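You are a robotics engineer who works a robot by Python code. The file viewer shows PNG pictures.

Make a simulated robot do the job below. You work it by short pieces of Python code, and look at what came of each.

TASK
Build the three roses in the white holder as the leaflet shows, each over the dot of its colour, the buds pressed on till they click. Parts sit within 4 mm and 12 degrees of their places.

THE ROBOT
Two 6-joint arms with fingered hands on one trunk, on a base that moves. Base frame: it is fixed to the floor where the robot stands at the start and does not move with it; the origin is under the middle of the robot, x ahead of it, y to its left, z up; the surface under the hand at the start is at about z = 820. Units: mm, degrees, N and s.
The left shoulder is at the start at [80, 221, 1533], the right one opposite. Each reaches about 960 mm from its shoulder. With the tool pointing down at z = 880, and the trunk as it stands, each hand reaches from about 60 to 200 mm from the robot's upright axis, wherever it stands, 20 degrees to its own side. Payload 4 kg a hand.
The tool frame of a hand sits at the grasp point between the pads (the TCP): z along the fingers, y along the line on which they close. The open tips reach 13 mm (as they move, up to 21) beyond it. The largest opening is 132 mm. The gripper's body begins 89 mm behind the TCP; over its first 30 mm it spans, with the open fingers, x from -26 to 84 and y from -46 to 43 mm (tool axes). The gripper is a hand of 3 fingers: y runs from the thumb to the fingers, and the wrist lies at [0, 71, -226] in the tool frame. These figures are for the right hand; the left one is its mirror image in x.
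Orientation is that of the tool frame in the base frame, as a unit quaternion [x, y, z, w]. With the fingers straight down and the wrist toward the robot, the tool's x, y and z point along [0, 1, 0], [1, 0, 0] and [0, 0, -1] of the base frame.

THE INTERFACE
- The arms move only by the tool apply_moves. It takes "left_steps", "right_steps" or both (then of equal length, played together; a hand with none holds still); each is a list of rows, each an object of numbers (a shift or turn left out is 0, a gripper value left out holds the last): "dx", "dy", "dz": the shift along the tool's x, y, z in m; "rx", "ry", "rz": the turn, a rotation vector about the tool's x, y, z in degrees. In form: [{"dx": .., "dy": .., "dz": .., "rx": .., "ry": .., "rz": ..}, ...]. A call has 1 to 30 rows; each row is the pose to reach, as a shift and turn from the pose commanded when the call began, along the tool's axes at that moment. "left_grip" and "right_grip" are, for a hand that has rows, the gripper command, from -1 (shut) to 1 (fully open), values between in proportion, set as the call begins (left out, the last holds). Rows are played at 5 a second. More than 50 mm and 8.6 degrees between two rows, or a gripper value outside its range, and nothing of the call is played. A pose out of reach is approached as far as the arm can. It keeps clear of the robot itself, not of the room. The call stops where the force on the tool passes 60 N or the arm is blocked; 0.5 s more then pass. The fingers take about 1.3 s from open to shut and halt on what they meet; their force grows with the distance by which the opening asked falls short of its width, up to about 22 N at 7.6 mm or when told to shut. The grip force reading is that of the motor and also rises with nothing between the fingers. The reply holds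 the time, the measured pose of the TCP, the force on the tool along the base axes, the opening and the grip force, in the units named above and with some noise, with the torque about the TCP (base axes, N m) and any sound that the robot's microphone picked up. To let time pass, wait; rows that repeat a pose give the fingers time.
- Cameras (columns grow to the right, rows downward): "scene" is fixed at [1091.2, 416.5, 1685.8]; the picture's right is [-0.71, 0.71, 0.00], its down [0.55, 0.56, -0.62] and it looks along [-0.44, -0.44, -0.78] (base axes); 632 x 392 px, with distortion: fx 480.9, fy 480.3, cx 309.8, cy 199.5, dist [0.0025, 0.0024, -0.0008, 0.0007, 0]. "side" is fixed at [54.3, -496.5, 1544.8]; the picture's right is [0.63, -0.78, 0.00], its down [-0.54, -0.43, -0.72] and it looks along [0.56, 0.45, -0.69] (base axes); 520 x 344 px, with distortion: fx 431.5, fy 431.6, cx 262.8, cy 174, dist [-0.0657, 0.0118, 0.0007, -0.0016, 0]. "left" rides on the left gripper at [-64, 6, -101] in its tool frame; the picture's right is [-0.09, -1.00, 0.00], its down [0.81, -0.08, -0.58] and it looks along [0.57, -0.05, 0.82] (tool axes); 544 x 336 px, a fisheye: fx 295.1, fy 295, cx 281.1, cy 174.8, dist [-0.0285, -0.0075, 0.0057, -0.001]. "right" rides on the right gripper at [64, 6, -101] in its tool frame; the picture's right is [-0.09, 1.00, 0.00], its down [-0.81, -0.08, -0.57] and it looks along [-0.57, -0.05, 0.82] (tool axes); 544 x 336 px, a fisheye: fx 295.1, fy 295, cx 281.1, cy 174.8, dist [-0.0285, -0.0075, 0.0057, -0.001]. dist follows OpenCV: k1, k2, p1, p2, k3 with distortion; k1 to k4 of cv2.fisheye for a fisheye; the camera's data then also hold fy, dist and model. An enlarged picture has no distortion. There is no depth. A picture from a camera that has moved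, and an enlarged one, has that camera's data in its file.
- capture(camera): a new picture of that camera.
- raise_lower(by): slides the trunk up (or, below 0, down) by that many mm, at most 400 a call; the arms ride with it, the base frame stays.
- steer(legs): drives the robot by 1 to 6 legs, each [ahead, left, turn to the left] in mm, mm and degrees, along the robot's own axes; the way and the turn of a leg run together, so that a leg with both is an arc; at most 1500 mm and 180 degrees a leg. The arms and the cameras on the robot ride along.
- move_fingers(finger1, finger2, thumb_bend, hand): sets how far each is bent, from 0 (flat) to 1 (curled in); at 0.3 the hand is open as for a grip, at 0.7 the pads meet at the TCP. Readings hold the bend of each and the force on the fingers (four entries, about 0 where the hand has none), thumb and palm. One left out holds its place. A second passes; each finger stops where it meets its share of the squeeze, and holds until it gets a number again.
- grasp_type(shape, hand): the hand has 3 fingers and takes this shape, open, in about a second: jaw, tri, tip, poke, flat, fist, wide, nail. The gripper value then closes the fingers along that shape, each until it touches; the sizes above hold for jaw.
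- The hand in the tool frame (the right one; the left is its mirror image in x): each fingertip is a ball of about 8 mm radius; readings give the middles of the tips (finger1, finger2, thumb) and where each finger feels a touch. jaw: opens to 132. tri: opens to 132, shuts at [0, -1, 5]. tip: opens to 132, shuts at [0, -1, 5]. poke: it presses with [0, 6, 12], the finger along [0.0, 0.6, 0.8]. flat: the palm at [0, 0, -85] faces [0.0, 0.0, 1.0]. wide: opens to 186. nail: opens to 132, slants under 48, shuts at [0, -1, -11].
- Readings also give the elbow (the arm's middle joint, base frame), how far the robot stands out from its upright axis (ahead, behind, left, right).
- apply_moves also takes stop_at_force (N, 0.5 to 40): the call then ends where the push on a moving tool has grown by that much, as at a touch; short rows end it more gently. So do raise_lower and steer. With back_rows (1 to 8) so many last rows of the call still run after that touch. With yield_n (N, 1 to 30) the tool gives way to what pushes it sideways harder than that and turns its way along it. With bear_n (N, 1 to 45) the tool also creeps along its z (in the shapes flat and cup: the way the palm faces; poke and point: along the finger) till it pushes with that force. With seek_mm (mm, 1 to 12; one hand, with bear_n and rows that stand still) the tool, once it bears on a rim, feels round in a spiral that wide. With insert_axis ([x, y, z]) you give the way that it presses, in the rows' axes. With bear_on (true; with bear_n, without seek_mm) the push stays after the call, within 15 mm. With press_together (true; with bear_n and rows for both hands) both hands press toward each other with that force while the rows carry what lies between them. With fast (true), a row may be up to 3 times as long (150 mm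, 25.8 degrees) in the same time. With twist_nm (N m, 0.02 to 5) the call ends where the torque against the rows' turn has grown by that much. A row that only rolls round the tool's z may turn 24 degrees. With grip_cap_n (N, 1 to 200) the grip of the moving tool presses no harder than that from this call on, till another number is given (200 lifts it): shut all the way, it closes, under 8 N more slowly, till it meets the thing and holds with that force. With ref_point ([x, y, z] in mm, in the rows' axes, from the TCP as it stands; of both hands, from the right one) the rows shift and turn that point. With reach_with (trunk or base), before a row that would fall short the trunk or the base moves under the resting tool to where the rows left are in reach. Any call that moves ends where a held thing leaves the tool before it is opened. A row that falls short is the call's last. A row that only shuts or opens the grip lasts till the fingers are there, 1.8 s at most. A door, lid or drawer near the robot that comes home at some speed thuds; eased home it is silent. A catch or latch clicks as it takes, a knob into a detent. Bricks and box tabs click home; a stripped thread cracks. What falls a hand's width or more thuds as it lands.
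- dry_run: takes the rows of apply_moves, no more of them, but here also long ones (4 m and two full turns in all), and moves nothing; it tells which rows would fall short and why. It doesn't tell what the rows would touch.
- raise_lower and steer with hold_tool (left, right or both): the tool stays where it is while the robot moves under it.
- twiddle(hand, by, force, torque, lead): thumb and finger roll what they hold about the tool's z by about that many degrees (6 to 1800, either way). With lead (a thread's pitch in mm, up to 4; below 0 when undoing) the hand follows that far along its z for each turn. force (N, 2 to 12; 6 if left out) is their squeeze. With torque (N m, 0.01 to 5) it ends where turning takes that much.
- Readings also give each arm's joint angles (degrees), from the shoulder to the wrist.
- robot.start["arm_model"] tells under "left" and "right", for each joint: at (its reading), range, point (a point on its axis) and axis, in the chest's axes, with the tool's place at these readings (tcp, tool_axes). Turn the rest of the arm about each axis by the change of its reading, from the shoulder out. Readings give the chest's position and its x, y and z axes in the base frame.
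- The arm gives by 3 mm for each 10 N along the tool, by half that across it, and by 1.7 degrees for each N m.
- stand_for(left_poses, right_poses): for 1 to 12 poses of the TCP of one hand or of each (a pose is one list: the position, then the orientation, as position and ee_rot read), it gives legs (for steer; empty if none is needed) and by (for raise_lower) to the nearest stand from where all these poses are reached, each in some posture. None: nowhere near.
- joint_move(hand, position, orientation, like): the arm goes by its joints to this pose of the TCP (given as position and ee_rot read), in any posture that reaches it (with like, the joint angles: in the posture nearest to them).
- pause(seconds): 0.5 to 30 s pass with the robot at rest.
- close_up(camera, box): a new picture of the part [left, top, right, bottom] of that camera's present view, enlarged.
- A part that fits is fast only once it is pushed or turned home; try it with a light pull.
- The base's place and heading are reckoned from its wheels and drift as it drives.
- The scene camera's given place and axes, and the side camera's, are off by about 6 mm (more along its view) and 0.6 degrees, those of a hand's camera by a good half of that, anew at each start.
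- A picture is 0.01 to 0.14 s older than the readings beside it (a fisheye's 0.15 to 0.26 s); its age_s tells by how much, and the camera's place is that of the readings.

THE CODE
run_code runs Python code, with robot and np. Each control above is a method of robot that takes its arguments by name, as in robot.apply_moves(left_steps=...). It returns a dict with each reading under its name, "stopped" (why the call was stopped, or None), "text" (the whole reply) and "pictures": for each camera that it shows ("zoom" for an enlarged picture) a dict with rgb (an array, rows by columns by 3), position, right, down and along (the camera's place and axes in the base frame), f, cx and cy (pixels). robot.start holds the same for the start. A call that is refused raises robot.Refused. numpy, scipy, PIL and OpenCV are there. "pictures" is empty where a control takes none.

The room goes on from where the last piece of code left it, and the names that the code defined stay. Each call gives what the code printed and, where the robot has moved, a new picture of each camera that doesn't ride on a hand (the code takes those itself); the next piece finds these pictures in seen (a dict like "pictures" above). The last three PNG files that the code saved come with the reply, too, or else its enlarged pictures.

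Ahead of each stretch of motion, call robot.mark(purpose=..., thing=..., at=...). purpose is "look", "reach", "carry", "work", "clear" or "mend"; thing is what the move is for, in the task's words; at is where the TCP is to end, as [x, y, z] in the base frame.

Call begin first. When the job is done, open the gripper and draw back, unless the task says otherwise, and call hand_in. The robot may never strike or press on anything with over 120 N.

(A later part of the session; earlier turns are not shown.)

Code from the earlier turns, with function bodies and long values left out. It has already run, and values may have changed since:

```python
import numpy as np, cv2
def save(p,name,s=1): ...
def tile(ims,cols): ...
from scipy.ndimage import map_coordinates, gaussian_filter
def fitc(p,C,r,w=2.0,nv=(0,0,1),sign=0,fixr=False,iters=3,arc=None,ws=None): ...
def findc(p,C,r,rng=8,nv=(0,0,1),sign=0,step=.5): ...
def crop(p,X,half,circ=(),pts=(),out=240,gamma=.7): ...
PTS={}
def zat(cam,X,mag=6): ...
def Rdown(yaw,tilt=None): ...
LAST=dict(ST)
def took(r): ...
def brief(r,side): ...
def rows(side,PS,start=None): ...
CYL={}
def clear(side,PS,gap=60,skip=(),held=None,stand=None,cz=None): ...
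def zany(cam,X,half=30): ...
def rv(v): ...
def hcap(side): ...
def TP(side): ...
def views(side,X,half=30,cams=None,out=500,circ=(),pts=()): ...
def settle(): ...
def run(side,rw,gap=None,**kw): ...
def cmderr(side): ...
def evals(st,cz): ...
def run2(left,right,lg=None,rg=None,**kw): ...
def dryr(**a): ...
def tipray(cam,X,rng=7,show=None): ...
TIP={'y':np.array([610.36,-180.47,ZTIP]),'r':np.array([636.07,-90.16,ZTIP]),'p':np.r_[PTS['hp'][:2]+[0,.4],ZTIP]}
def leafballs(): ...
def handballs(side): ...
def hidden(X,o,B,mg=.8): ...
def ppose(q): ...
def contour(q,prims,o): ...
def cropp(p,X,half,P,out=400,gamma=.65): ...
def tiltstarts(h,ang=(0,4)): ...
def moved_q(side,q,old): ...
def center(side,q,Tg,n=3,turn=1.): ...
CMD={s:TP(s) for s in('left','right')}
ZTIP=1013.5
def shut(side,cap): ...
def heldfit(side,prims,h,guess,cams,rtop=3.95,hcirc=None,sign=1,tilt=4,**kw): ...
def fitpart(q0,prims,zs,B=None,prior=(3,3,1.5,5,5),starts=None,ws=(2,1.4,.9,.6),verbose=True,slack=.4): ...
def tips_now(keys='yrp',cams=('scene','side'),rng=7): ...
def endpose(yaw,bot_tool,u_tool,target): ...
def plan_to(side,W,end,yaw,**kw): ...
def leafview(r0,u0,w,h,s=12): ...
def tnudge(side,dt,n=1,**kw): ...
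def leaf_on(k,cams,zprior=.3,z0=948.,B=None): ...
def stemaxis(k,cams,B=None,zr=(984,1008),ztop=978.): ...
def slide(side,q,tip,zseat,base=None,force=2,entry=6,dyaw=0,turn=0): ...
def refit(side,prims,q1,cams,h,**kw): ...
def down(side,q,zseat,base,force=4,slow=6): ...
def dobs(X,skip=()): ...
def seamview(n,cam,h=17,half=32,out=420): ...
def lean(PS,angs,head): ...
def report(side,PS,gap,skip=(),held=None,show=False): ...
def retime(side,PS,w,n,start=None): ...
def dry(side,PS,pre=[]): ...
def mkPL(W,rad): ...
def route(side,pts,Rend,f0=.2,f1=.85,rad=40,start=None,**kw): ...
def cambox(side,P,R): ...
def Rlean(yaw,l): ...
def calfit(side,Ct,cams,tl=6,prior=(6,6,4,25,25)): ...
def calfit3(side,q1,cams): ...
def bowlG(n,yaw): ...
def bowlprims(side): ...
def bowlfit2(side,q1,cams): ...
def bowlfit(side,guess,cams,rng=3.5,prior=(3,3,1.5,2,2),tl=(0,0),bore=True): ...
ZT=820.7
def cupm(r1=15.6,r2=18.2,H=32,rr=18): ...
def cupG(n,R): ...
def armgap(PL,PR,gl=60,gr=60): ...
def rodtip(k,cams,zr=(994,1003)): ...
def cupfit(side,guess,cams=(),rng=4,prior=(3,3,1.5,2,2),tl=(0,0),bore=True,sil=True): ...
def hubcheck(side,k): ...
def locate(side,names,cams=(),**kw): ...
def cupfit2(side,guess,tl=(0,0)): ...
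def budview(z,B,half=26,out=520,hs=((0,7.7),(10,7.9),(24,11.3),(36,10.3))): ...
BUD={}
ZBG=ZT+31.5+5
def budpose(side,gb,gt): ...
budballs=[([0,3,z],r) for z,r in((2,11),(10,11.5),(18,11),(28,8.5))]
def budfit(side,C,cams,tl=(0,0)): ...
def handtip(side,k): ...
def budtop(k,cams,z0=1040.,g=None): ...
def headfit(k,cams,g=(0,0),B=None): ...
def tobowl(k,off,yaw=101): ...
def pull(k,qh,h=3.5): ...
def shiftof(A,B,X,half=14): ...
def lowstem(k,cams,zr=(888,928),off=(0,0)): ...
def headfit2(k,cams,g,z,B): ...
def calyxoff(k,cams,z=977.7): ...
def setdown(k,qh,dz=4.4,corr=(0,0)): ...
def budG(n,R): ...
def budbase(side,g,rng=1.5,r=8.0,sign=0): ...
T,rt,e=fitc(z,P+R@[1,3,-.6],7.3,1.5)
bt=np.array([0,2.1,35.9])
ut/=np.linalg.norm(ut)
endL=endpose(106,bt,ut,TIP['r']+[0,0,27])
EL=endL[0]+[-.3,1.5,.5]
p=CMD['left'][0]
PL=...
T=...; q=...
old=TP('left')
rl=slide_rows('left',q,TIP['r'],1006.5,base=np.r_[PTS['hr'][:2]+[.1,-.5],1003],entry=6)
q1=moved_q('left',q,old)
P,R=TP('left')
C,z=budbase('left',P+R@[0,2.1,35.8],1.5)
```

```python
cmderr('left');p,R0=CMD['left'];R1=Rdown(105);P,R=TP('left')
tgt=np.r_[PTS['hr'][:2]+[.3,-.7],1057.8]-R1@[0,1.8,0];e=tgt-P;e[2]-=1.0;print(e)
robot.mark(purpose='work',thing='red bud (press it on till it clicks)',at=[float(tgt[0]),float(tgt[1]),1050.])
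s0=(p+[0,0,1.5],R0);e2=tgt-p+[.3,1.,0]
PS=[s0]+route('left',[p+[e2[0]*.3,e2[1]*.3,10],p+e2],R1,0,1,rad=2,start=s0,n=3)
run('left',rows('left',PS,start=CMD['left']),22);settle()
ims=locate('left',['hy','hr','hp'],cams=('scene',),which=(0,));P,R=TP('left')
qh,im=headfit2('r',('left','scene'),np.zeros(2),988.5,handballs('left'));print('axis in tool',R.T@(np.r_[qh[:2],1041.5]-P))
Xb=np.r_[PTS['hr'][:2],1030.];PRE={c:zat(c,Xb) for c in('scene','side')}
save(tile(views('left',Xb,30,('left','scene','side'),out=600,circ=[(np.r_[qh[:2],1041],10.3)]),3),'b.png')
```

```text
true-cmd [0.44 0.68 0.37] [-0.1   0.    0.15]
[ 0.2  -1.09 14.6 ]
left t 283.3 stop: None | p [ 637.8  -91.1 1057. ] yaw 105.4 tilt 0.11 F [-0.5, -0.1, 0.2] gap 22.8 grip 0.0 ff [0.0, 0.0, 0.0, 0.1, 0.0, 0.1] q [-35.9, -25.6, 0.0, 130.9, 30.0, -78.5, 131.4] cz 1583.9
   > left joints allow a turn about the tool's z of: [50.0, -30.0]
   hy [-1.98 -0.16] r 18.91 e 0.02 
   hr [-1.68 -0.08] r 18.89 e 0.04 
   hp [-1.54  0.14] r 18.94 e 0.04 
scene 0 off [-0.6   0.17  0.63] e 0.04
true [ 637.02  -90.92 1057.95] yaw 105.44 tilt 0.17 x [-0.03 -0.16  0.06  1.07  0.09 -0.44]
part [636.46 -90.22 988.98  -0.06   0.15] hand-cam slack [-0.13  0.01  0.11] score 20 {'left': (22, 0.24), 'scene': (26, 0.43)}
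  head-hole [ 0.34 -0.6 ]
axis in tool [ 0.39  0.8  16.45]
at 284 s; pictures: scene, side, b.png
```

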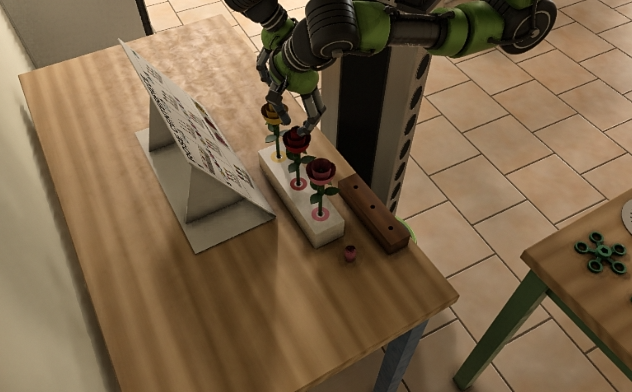

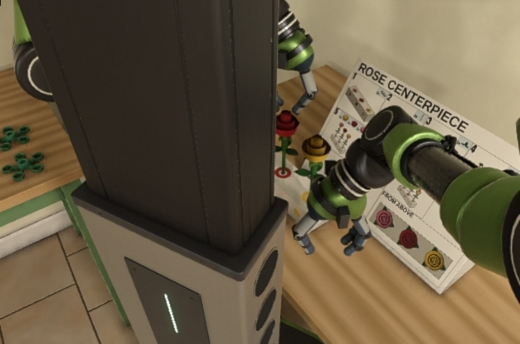

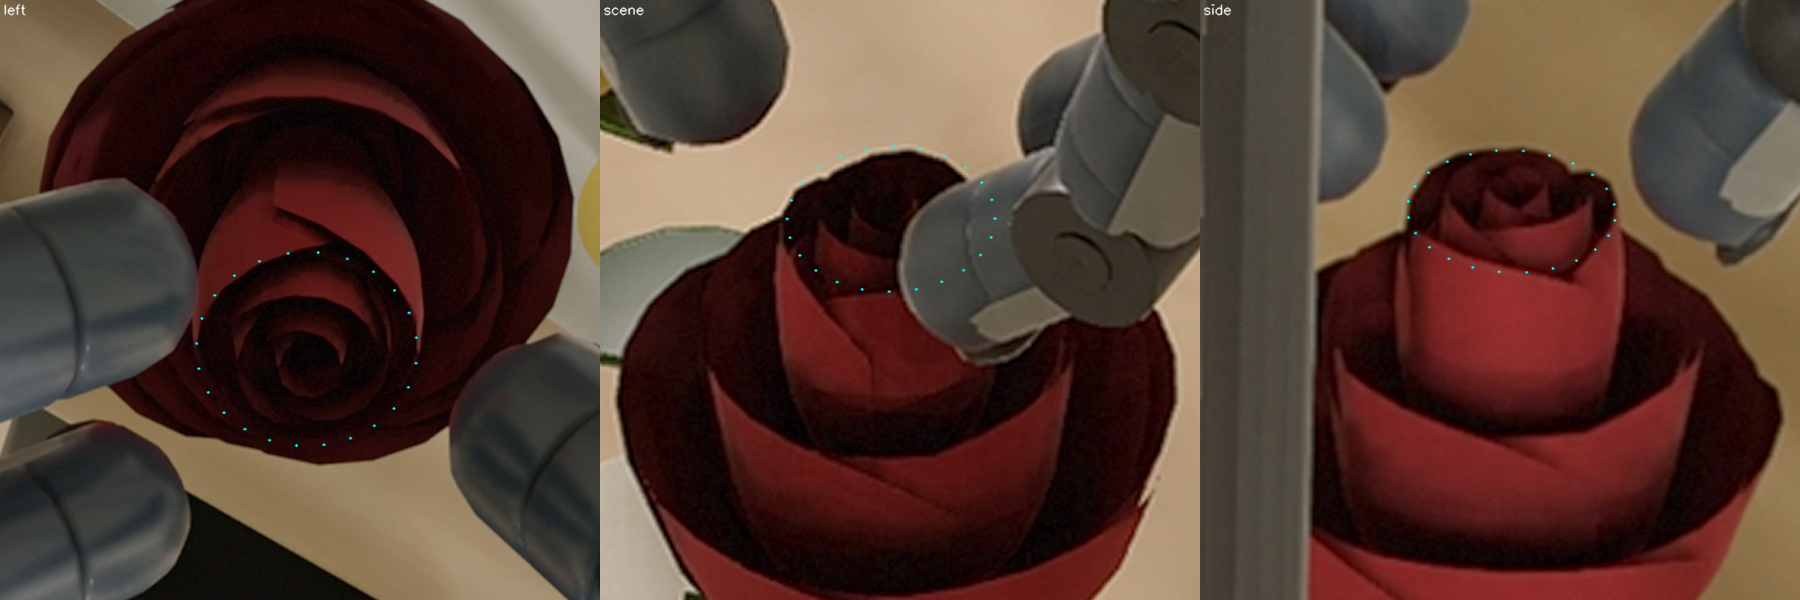

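```python
r=run('left',[dict(dz=0.)]*9,1.0,bear_n=15,grip_cap_n=200);heard=[l for l in r['text'].split('\n') if l.startswith('heard')];print(r['left_fingertips'],heard)
if heard and 'snap' in heard[0]:
    run('left',[dict(dz=-.003),dict(dz=-.007),dict(dz=-.011)]);settle();CMD['left']=None
    ims=locate('left',['hy','hr','hp'],cams=('scene',),which=(0,));cmderr('left')
    best=None
    for g in((0,0),(3,-1.5)):
        qh,im=headfit('r',('left','scene'),g,handballs('left'))
    save(tile(views('left',Xb,45,('left','scene','side'),out=600,circ=[(np.r_[PTS['hr'][:2],1016],28.5)]),3),'b.png');save(tile(im,3),'a.png')
```

```text
left t 286.5 stop: None | p [ 635.6  -91.7 1052.1] yaw 105.4 tilt 0.23 F [0.0, 1.4, 13.7] gap 0.0 grip 22.2 ff [0.0, 0.0, 0.0, 0.0, 0.1, 0.1] q [-36.0, -25.7, 0.0, 130.1, 30.2, -77.6, 130.9] cz 1583.1
   > left_mean force: [-0.17, 0.01, 11.36]
   > right_mean force: [0.1, 0.11, 0.02]
   > left joints allow a turn about the tool's z of: [50.0, -30.0]
   > heard: snap
[[-12.5, 3.3, 3.1], [12.5, 1.4, 2.0], [-0.1, 0.2, 0.6]] ['heard: snap']
left t 287.5 stop: None | p [ 635.3  -90.8 1056.9] yaw 105.4 tilt 0.11 F [-0.2, -0.6, 0.2] gap 0.0 grip 22.1 ff [0.0, 0.1, 0.0, 0.0, 0.0, 0.1] q [-36.0, -25.8, 0.0, 131.0, 30.0, -78.5, 131.4] cz 1583.2
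   > left joints allow a turn about the tool's z of: [50.0, -30.0]
   hy [-0.66 -1.1 ] r 18.91 e 0.02 
   hr [-0.45 -0.97] r 18.89 e 0.03 
   hp [-0.4  -0.76] r 18.97 e 0.03 
scene 0 off [-0.28  1.28  0.98] e 0.07
true [ 636.99  -90.62 1057.05] yaw 105.47 tilt 0.10 x [ 0.01 -0.04  0.03  0.23  0.85 -0.53]
true-cmd [0. 0. 0.] [0. 0. 0.]
part [636.3  -89.66 988.59  -0.04   0.05] hand-cam slack [-0.37 -0.15  0.27] score 21 {'left': (23, 0.22), 'scene': (25, 0.5)}
  head-hole [ 0.18 -0.04]
part [636.06 -89.77 988.62   1.07  -0.53] hand-cam slack [-0.53  0.05  0.2 ] score 18 {'left': (23, 0.23), 'scene': (25, 0.52)}
  head-hole [-0.05 -0.15]
at 289 s; pictures: scene, side, b.png, a.png
```

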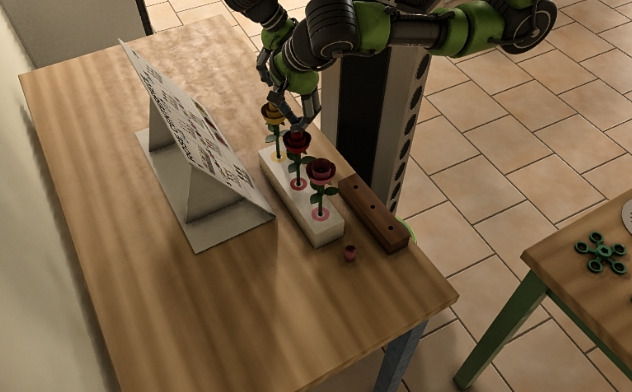

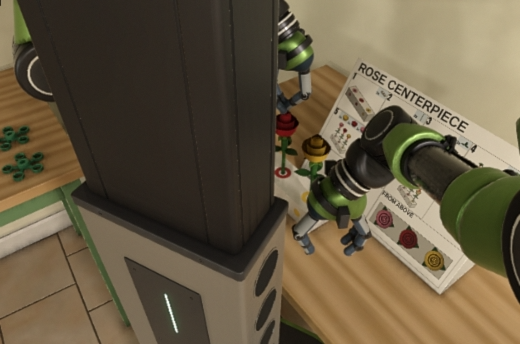

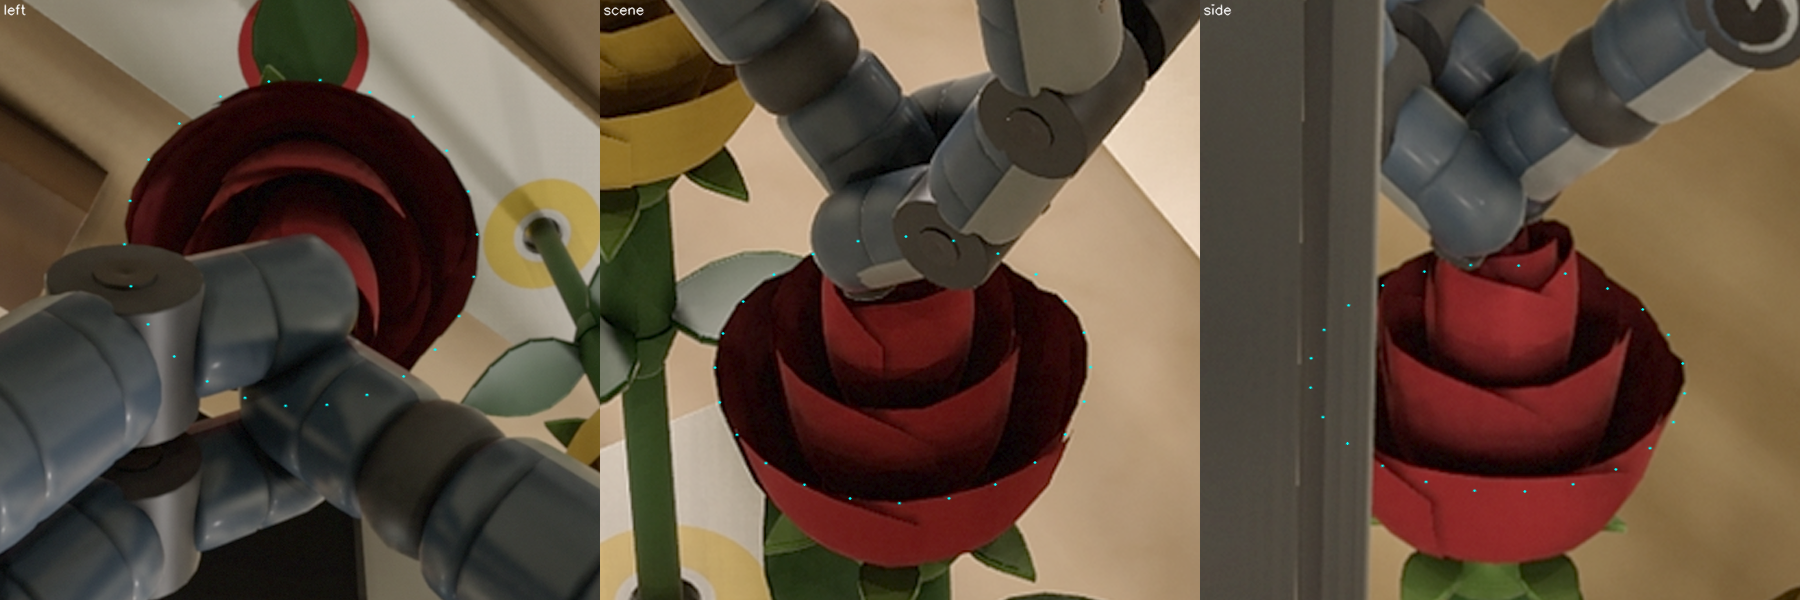

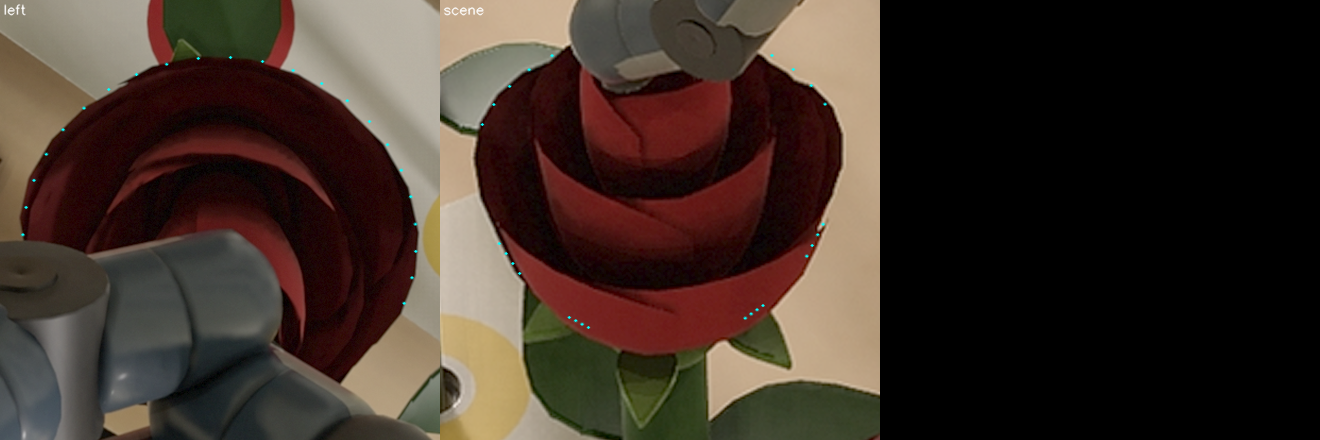

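```python
CYL['rrb']=(*PTS['hr'][:2],12,1041)
print(clear('left',[(np.r_[PTS['hr'][:2],z],Rdown(107)) for z in(1030,1012)],68,skip=('rr','rrc','rrb')))
r=tobowl('r',np.array([.1,-.1]),107)
if not r['stopped']:
    shut('left',6);settle();brief(LAST|{'stopped':None},'left')
    locate('left',['hy','hr','hp'],cams=('scene',),which=(0,));cmderr('left')
    qh,im=headfit('r',('left','scene'),(0,0),handballs('left'));calyxoff('r',('scene','side'))
    Xl=np.r_[PTS['hr'][:2],945.];REF={c:zat(c,Xl) for c in('scene','side')}
    if LAST['left_finger forces'][4]>3 and np.linalg.norm(qh[:2]-PTS['hr'][:2])<3:
        r=pull('r',qh,3.2);settle();brief(LAST|{'stopped':None},'left')
        locate('left',['hy','hr','hp'],cams=('scene',),which=(0,))
        NEW={c:zat(c,Xl) for c in REF}
        for c in REF: print(c,'leaves moved (right, up)',shiftof(REF[c],NEW[c],Xl+[0,0,5],11))
        lowstem('r',('scene','side'));calyxoff('r',('scene','side'),981)
        qh2,im=headfit2('r',('left','scene'),np.zeros(2),992.3,handballs('left'))
        save(tile([crop(D[c],Xl,60,out=480,pts=[Xl]) for c in REF for D in(REF,NEW)],4),'b.png')
```

```text
[('rp_', (12, 1)), ('rpc', (20, 1)), ('ry_', (22, 1)), ('ryc', (28, 1))]
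[[637.0, -90.6, 1058.2], [637.0, -90.6, 1058.5], [636.9, -90.6, 1054.2], [636.6, -90.7, 1044.7], [636.5, -90.7, 1032.0], [636.5, -90.7, 1022.2], [636.5, -90.7, 1015.8], [636.5, -90.7, 1012.8]]
[('rp_', (13, 1)), ('ry_', (21, 1)), ('rpc', (21, 1)), ('rrb', (22, 0))]
left t 290.8 stop: None | p [ 636.6  -90.6 1012.6] yaw 106.6 tilt 0.11 F [0.1, -0.9, 0.1] gap 67.5 grip 0.2 ff [0.1, 0.1, 0.1, 0.1, 0.0, 0.0] q [-36.1, -26.5, 0.0, 124.1, 30.5, -71.3, 128.4] cz 1583.4
   > left joints allow a turn about the tool's z of: [60.0, -30.0]
left t 292.2 stop: None | p [ 636.6  -90.9 1012.5] yaw 106.6 tilt 0.11 F [0.2, 1.2, -0.1] gap 46.6 grip 6.4 ff [2.3, 2.4, 0.0, 0.1, 4.6, 0.0] q [-36.2, -26.5, 0.0, 124.1, 30.4, -71.3, 128.5] cz 1583.4
   > left_mean force: [-0.14, 0.1, -0.02]
   > left_touch: [[-9.7, 25.7, 2.6], [9.8, 25.6, 2.3], [0.0, -24.9, 1.4]]
   > right_mean force: [0.08, -0.07, 0.12]
   > left joints allow a turn about the tool's z of: [60.0, -30.0]
[[-11.5, 30.5, 4.6], [12.3, 32.1, 4.8], [0.4, -32.5, 3.6]]
left t 292.7 stop: None | p [ 636.6  -90.9 1012.5] yaw 106.6 tilt 0.11 F [0.0, 0.0, 0.0] gap 46.6 grip 5.8 ff [2.5, 2.6, 0.0, 0.1, 5.0, 0.0] q [-36.2, -26.5, 0.0, 124.1, 30.5, -71.3, 128.5] cz 1583.4
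   > left_mean force: [0.18, 0.46, -0.54]
   > left_touch: [[-10.2, 26.2, 2.4], [10.0, 26.0, 3.9], [-0.4, -25.1, 1.1]]
   > right_mean force: [0.31, 0.0, 0.15]
   hy [-0.34 -0.4 ] r 18.90 e 0.02 
   hr [-0.28 -0.52] r 18.87 e 0.03 
   hp [-0.28 -0.51] r 18.87 e 0.02 
scene 0 off [-0.39 -0.43  0.13] e 0.06
true [ 637.72  -90.66 1012.89] yaw 106.49 tilt 0.15 x [0.06 0.   0.   0.33 0.29 0.09]
true-cmd [1.21 0.02 0.09] [ 0.15  0.03 -0.51]
part [636.63 -89.76 988.75   0.05   0.14] hand-cam slack [ 0.05  0.4  -0.03] score 15 {'left': (24, 0.35), 'scene': (20, 0.44)}
  head-hole [ 0.51 -0.14]
  tube scene [ 0.73 -0.68] [-1.1   0.07  0.1   0.6   0.1 ]
  tube side [-0.58  0.82] [-0.62 -0.6  -0.55 -0.65 -0.77 -0.72 -0.67 -0.6 ]
left t 293.5 stop: None | p [ 634.5  -90.9 1015. ] yaw 106.6 tilt 0.11 F [-0.6, -0.1, -0.9] gap 46.6 grip 6.1 ff [2.5, 2.7, 0.0, 0.1, 4.9, 0.1] q [-36.3, -26.6, 0.0, 124.6, 30.3, -71.6, 128.7] cz 1583.4
   > left_touch: [[-10.3, 26.1, 2.8], [10.1, 25.8, 3.5], [0.4, -25.1, 1.2]]
   > left joints allow a turn about the tool's z of: [60.0, -30.0]
left t 294.0 stop: None | p [ 634.6  -90.4 1015.9] yaw 106.6 tilt 0.11 F [0.1, 0.4, -0.2] gap 46.6 grip 5.5 ff [2.5, 2.5, 0.0, 0.0, 5.0, 0.1] q [-36.5, -26.6, 0.0, 124.7, 30.3, -71.6, 128.9] cz 1583.4
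   > left_mean force: [-0.18, 0.16, -0.68]
   > left_touch: [[-10.1, 26.0, 2.6], [10.0, 26.6, 3.2], [0.4, -24.8, 1.4]]
   > right_mean force: [0.07, 0.25, 0.21]
   hy [-1.93  0.11] r 18.92 e 0.03 
   hr [-1.73  0.32] r 18.89 e 0.03 
   hp [-1.58  0.54] r 18.96 e 0.02 
scene 0 off [-1.44 -1.66  0.43] e 0.08
true [ 636.48  -90.92 1015.91] yaw 106.44 tilt 0.19 x [ 0.03 -0.05  0.03  1.49 -0.47 -0.41]
scene leaves moved (right, up) (0.33, 2.75, 0.98)
side leaves moved (right, up) (-0.22, 1.87, 0.99)
   scene dir [ 0.74 -0.68] offset at z905 -0.09 slope -0.19 deg 14
   side dir [-0.58  0.82] offset at z905 -0.03 slope 0.41 deg 14
  tube scene [ 0.74 -0.68] [ 0.02 -2.02  0.07  0.07  0.15 -0.32 -0.2 ]
  tube side [-0.58  0.82] [-0.3  -0.47 -0.42 -0.37 -0.3  -0.42 -0.22 -0.17]
part [636.01 -89.69 992.85   0.04   0.19] hand-cam slack [ 0.07  0.06 -0.02] score 14 {'left': (25, 0.34), 'scene': (20, 0.47)}
  head-hole [-0.11 -0.07]
at 294 s; pictures: scene, side, b.png
```

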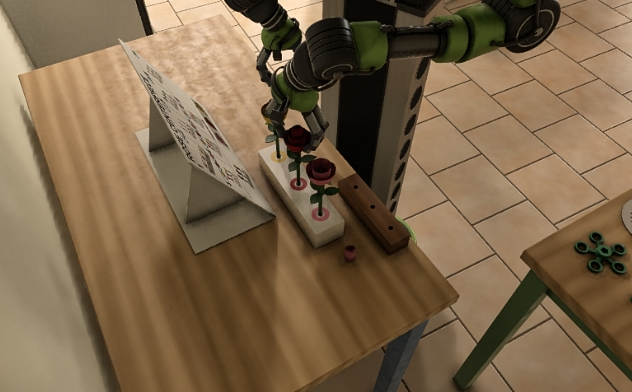

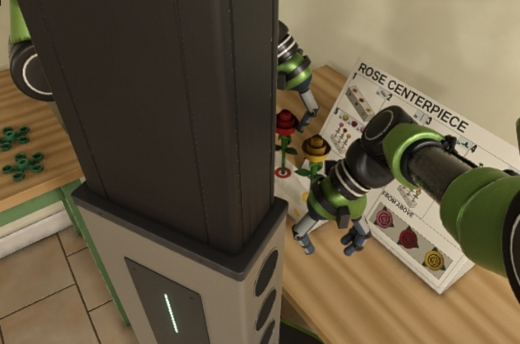

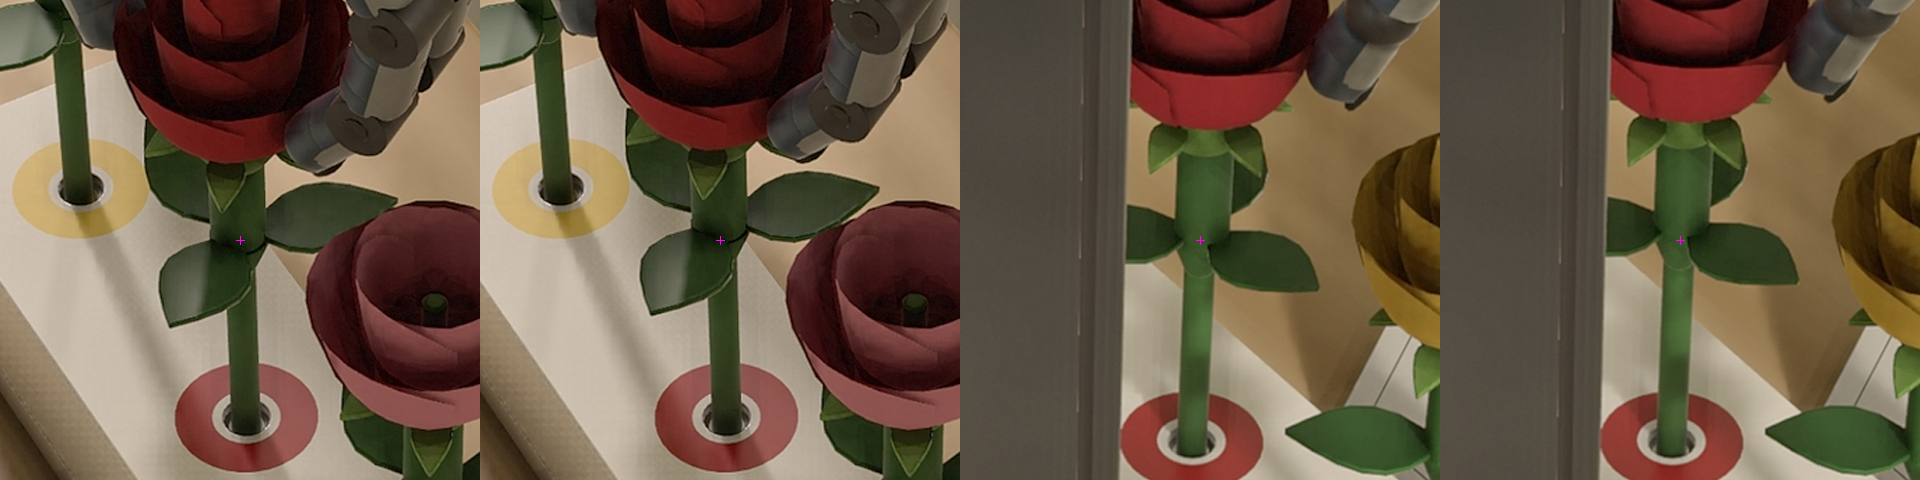

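```python
r=setdown('r',qh2,3.4,(0,.2));settle();brief(LAST|{'stopped':None},'left')
locate('left',['hy','hr','hp'],cams=('scene',),which=(0,));cmderr('left')
qh3,im=headfit2('r',('left','scene'),np.zeros(2),988.8,handballs('left'));calyxoff('r',('scene','side'))
for c in REF: print(c,'leaves vs before the pull',shiftof(REF[c],zat(c,Xl),Xl+[0,0,5],11))
g=BUD['budP'];z=zat('scene',g+[0,0,20]);v=z['position']-g;an=np.degrees(np.arctan2(v[1],v[0]));C,r_,e=fitc(z,g+[0,0,.3],8,1.2,arc=(an-75,an+75),fixr=True);print(C-g,e);save(budview(z,g),'a.png')
def budG(n,R): return np.r_[BUD[n][:2],ZBG]-R@[0,1.8,0]
RB=Rdown(132);GB=budG('budP',RB);p,R0=CMD['left']
PL=[(p,R0),(p+[0,0,.01],R0)]+route('left',[p+[0,0,62],(668,40,1075),(GB[0]+2,GB[1]+16,1000),GB+[0,0,70],GB+[.5,1.,1.]],RB,.2,.62,rad=[20,50,40,25,0],v0=7)
report('left',PL,68,skip=('rr','rrc','rrb'));print(clear('left',PL[6:],68));dry('left',PL)
```

```text
left t 295.0 stop: None | p [ 633.8  -90.3 1012.4] yaw 106.6 tilt 0.11 F [-0.5, -0.1, -0.6] gap 46.6 grip 5.6 ff [2.6, 2.5, 0.1, 0.0, 5.0, 0.1] q [-36.4, -26.7, 0.0, 124.3, 30.4, -71.2, 128.6] cz 1583.4
   > left_touch: [[-10.3, 26.0, 2.8], [10.7, 26.3, 2.6], [0.5, -25.1, 1.1]]
   > left joints allow a turn about the tool's z of: [60.0, -30.0]
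left t 295.5 stop: None | p [ 633.8  -90.3 1012.3] yaw 106.6 tilt 0.11 F [0.3, -0.3, -0.4] gap 46.6 grip 6.3 ff [2.5, 2.6, 0.0, 0.1, 5.1, 0.0] q [-36.4, -26.7, 0.0, 124.2, 30.4, -71.2, 128.6] cz 1583.4
   > left_mean force: [0.09, -0.07, -0.28]
   > left_touch: [[-10.2, 25.8, 2.5], [10.0, 26.3, 2.5], [0.1, -25.2, 1.3]]
   > right_mean force: [0.09, 0.04, 0.15]
   hy [-1.39 -0.27] r 18.90 e 0.02 
   hr [-1.24 -0.25] r 18.89 e 0.02 
   hp [-1.1  -0.11] r 18.92 e 0.02 
scene 0 off [-1.13 -0.79  0.58] e 0.09
true [ 636.4   -90.82 1013.15] yaw 106.45 tilt 0.16 x [ 0.04 -0.03  0.03  1.08  0.06 -0.25]
true-cmd [ 0.48 -0.49  0.54] [ 0.21  0.2  -0.55]
part [635.52 -89.68 989.24  -0.02   0.39] hand-cam slack [-0.11  0.16  0.  ] score 19 {'left': (24, 0.24), 'scene': (20, 0.36)}
  head-hole [-0.6  -0.06]
  tube scene [ 0.74 -0.68] [-0.15 -0.17 -0.05 -0.1  -0.1  -0.6 ]
  tube side [-0.58  0.82] [-0.05  0.    0.05 -0.12 -0.07 -0.2  -0.12 -0.07]
scene leaves vs before the pull (0.77, 0.55, 0.99)
side leaves vs before the pull (-0.55, -0.33, 0.99)
[ 0.66 -1.01  0.3 ] 0.2646385380576711
left rows 18 joint margin 12@7 leaflet 125@0 max dq 10 end q [ 11. -21.   0.  94.  42. -65.  94.]
   clear [('rp_', (13, 0)), ('holder', (16, 17)), ('rack', (18, 17)), ('rpc', (20, 9))] steps 41 6.9
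[('holder', (16, 11)), ('rack', (18, 11)), ('rpc', (20, 3)), ('rp_', (21, 9))]
dry: every row is in reach
at 295 s; pictures: scene, side, a.png
```

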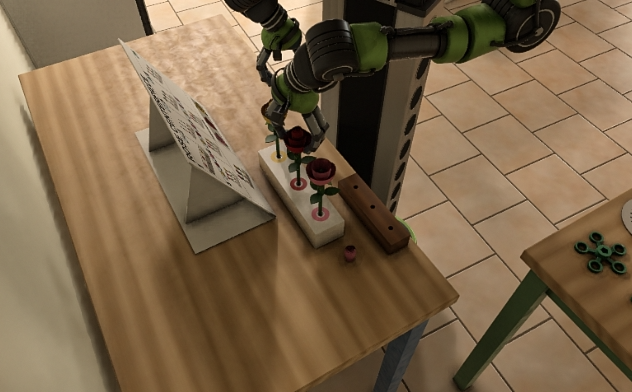

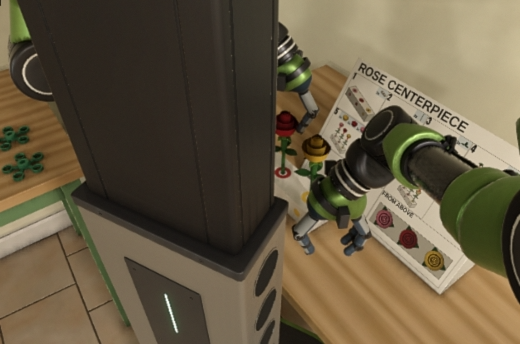

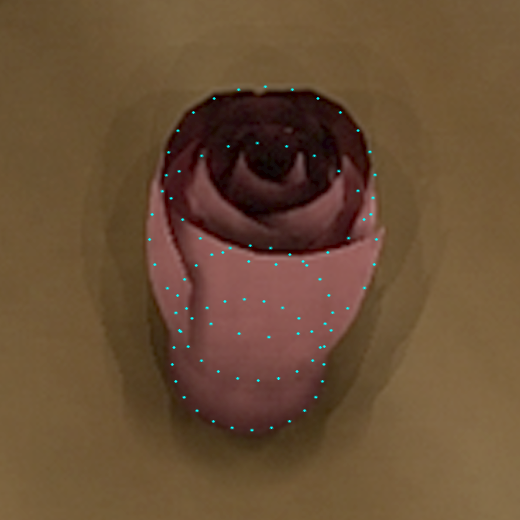

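```python
robot.mark(purpose='reach',thing='pink bud (after letting go of the red rose)',at=[float(v) for v in GB])
r=run('left',rows('left',PL,start=CMD['left']),68);settle()
hcap('left');P,R=TP('left');C,z=budbase('left',BUD['budP']+[0,0,.3],2.5,sign=-1);T,rt,e=fitc(z,np.r_[C[:2],ZT+36.5],7.3,1.2);print(C-BUD['budP'],P,'top in tool',R.T@(T-P))
ims=[crop(z,C+[0,0,20],30,circ=[(C,8),(T,rt)],out=440)]
for k in 'yr': qh,im=headfit2(k,('scene','side') if k=='y' else ('scene',),np.zeros(2),988.5,None);calyxoff(k,('scene','side'));ims+=im
save(tile(ims,4),'a.png')
```

```text
left t 300.3 stop: None | p [672.3  97.6 858.3] yaw 131.6 tilt 0.26 F [-0.4, -0.4, 0.4] gap 66.8 grip 0.1 ff [0.1, 0.0, 0.0, 0.0, 0.0, 0.0] q [11.6, -20.8, 0.0, 94.0, 41.9, -65.3, 93.4] cz 1583.4
   > left joints allow a turn about the tool's z of: [290.0, -50.0]
  base in tool [ 1.24  1.93 38.12] free r 8.30 e 0.04
[-0.28 -0.12  0.3 ] [673.69  97.49 859.11] top in tool [2.17 2.2  1.92]
part [ 612.3  -181.08  988.57    0.06   -0.03] hand-cam slack [0. 0. 0.] score 18 {'scene': (32, 0.28), 'side': (32, 0.4)}
  head-hole [1.29 0.15]
  tube scene [ 0.77 -0.63] [0.85 0.95 0.85 0.75 0.85 0.47 0.67 0.95]
  tube side [-0.49  0.87] [-1.12 -1.15 -1.2  -1.07 -1.25]
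part [635.84 -89.88 988.79  -0.04   0.19] hand-cam slack [0. 0. 0.] score 8 {'scene': (32, 0.5)}
  head-hole [-0.28 -0.26]
  tube scene [ 0.73 -0.68] [-1.45  0.15  0.3   0.12 -0.37 -0.25]
  tube side [-0.58  0.82] [-0.27 -0.35 -0.35 -0.3  -0.42 -0.37 -0.32 -0.25]
at 301 s; pictures: scene, side, a.png
```

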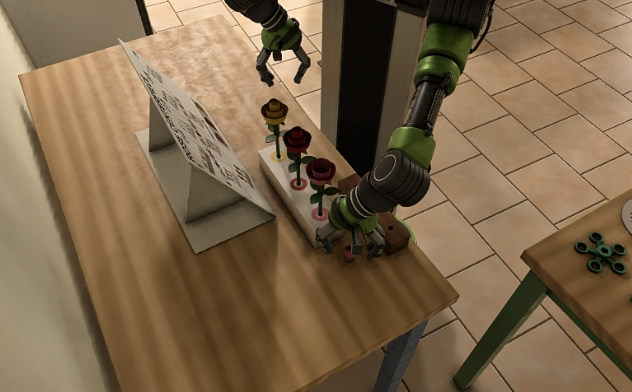

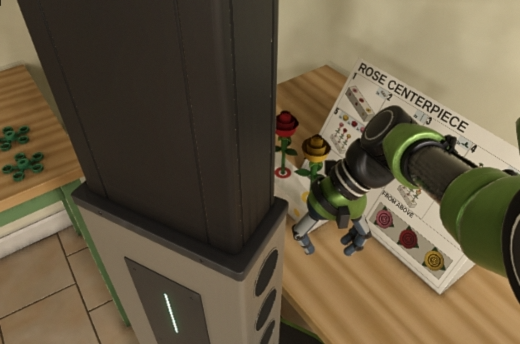

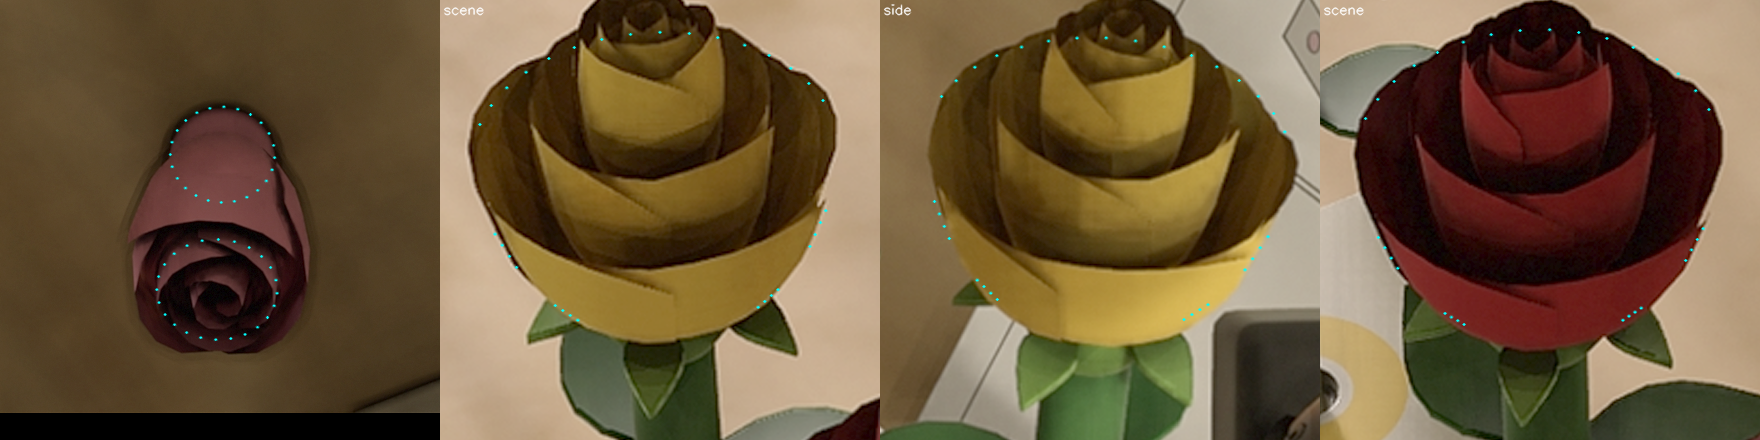

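```python
run('left',[dict(dx=.0011,dz=.0018)]*8,0,grip_cap_n=6);settle();brief(LAST|{'stopped':None},'left');print(LAST['left_fingertips'])
hcap('left');P,R=TP('left');C,z=budbase('left',P+R@[.5,2,36.2],2,sign=-1);g=P+R@[1,2,0];T=findc(z,g,7.3,3,sign=-1);T,rt,e=fitc(z,T,7.3,1.);print('top in tool',R.T@(T-P),rt,e)
o=tipray('scene',np.r_[TIP['p'][:2],ZTIP],3);print('pink tip',o[1]-PTS['hp'],o[2:])
save(tile([crop(z,C+[0,0,20],28,circ=[(C,8),(T,rt)],out=600,gamma=.55)]+views('left',C+[0,0,18],34,('scene',),out=600,circ=[(C,8)])+views('left',o[1],34,('scene',),out=600,pts=[o[1]]),3),'b.png')
```

```text
left t 303.0 stop: None | p [672.4  97.9 855.9] yaw 131.6 tilt 0.26 F [0.1, 0.2, 1.2] gap 11.4 grip 0.6 ff [0.5, 1.3, 0.0, 0.0, 1.8, 0.0] q [11.5, -20.8, 0.0, 93.7, 42.0, -65.0, 93.2] cz 1583.4
   > left_mean force: [0.08, 0.01, 0.1]
   > left_touch: [[-5.1, 10.5, 6.6], [7.0, 10.9, 7.2], [0.8, -7.8, 5.8]]
   > right_mean force: [0.07, 0.0, -0.05]
   > left joints allow a turn about the tool's z of: [290.0, -50.0]
left t 303.5 stop: None | p [672.2  97.8 855.8] yaw 131.6 tilt 0.26 F [-0.3, -0.3, -0.4] gap 12.7 grip 4.4 ff [1.5, 3.0, 0.1, 0.0, 4.7, 0.0] q [11.5, -20.8, 0.0, 93.7, 42.0, -65.0, 93.2] cz 1583.3
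   > left_mean force: [-0.11, 0.18, 0.57]
   > left_touch: [[-6.3, 10.3, 7.2], [7.8, 11.1, 7.0], [0.9, -7.4, 6.5]]
   > right_mean force: [-0.04, 0.19, -0.06]
[[-11.8, 14.1, 4.7], [12.1, 16.4, 6.5], [-0.4, -14.2, 3.0]]
  base in tool [ 0.85  1.34 36.2 ] free r 8.19 e 0.04
top in tool [1.5  1.72 0.  ] 7.315329786081411 0.14388157745369426
pink tip [ -0.15  -0.98 137.24] (np.float64(0.47043682331530706), 0.087764039362623)
at 303 s; pictures: scene, side, b.png
```

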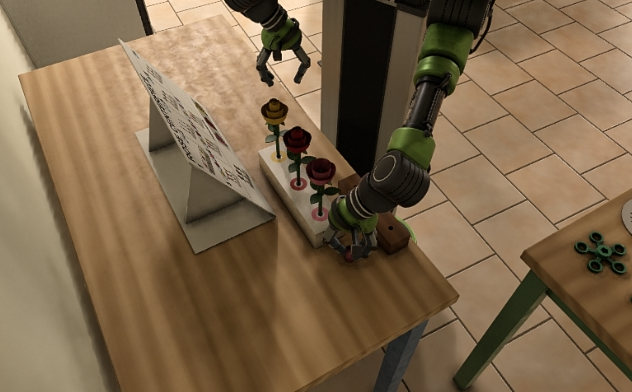

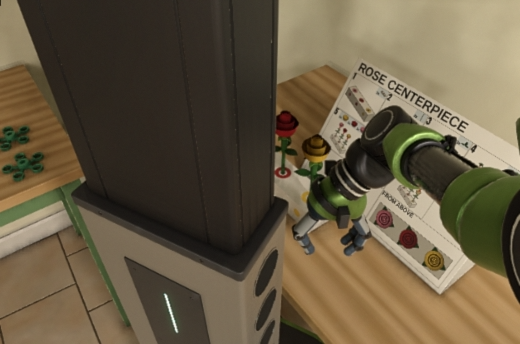

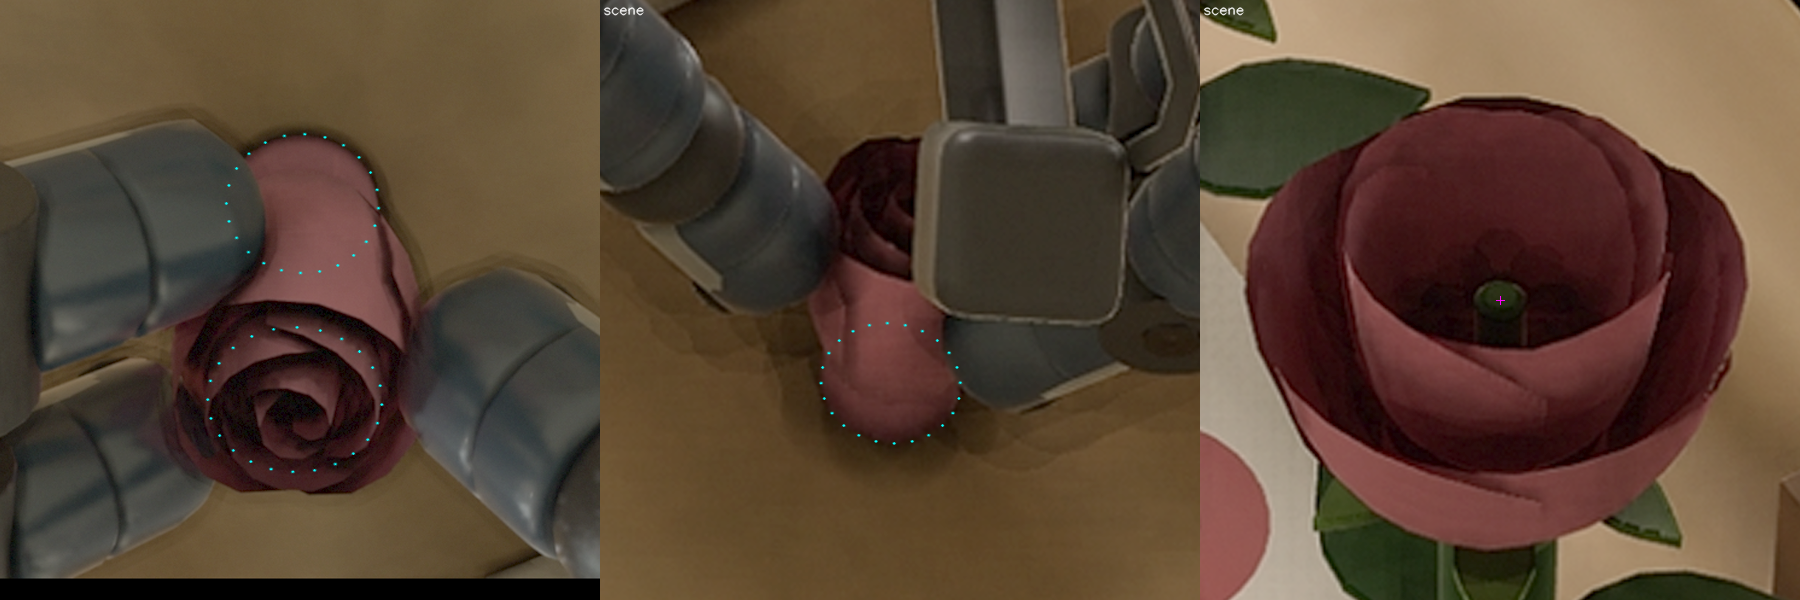

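```python
cmderr('left');CYL.pop('budP',None);TIP['p']=np.r_[PTS['hp'][:2]+[-.15,-1.],ZTIP]
bt=np.array([.8,1.35,36.3]);ut=np.array([0,0,-1.])
endL=endpose(108,bt,ut,TIP['p']+[0,0,27]);EL=endL[0]+[-.5,1.2,.3];p=CMD['left'][0]
PL=route('left',[p+[0,2,60],(p[0],p[1]+4,1060),(EL[0]+3,EL[1]+30,EL[2]+15),EL+[0,0,11],EL],endL[1],.45,.88,rad=[20,40,20,8,0],v0=8)
report('left',PL,12,held=budballs)
if dry('left',PL):
    robot.mark(purpose='carry',thing='pink bud to the pink stem',at=[float(v) for v in EL])
    r=run('left',rows('left',PL,start=CMD['left']));settle()
    if not r['stopped']:
        ims=locate('left',['hy','hr','hp'],cams=('scene',),which=(0,))
        P,R=TP('left');C,z=budbase('left',P+R@[.8,1.35,36.2],1.5)
        q,im=budfit('left',C,('scene',));print('base-tip',q[:3]-TIP['p']);T,i2=handtip('left','p')
        for c in('left','scene'): o=tipray(c,TIP['p'],2.5);print(c,o[1]-TIP['p'],o[2:])
        save(tile(im+[i2],4),'b.png');save(tile(views('left',TIP['p']+[0,0,18],40,('left','scene'),out=600,pts=[TIP['p']]),3),'a.png')
```

```text
true-cmd [1.24 0.42 0.01] [ 0.06  0.23 -0.47]
left rows 13 joint margin 12@10 leaflet 149@0 max dq 10 end q [-11. -24.   0. 134.  38. -94. 116.]
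   clear [('rpc', (11, 12)), ('rp_', (21, 1)), ('holder', (25, 0)), ('rp', (26, 12))] steps 40 8.3
dry: every row is in reach
left t 306.5 stop: None | p [ 661.7    0.5 1077.6] yaw 108.2 tilt 0.26 F [0.1, 0.8, 0.5] gap 10.9 grip 6.7 ff [2.6, 3.9, 0.1, 0.1, 6.0, 0.0] q [-10.5, -24.3, 0.0, 133.7, 38.0, -94.4, 115.8] cz 1583.4
   > left_touch: [[-6.5, 9.6, 6.8], [7.5, 11.3, 6.8], [0.7, -7.1, 6.3]]
   > left joints allow a turn about the tool's z of: [30.0, -50.0]
   hy [-2.07 -0.05] r 18.93 e 0.09 
   hr [-1.45 -0.33] r 18.83 e 0.02 
   hp [-0.99 -0.59] r 18.89 e 0.05 
scene 0 off [0.16 1.27 0.38] e 0.12
true [ 663.19    0.85 1078.12] yaw 108.06 tilt 0.10 x [-0.03 -0.15  0.27  0.53  0.62  0.1 ]
  base in tool [ 0.7   1.32 36.2 ] free r 8.12 e 0.03
part [ 661.92    1.81 1041.33    1.29    1.95] hand-cam slack [ 0.01 -0.11  0.03] score 46 {'left': (30, 0.05), 'scene': (28, 0.04)}
  base in tool [ 0.85  1.32 36.79] axis in tool [-0.03  0.02 -1.  ]
base-tip [ 0.77  0.88 27.83]
  hand sees tip top [-0.44 -0.01] r 2.31 e 0.16 | cup hub [-0.54  0.48] r 10.55 e 0.07
left [-0.09  0.27  0.  ] (np.float64(0.6138229155838241), 0.040951923367664594)
scene [-0.06 -0.04  0.  ] (np.float64(0.2812639470925137), 0.09162541451244147)
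at 307 s; pictures: scene, side, b.png, a.png
```

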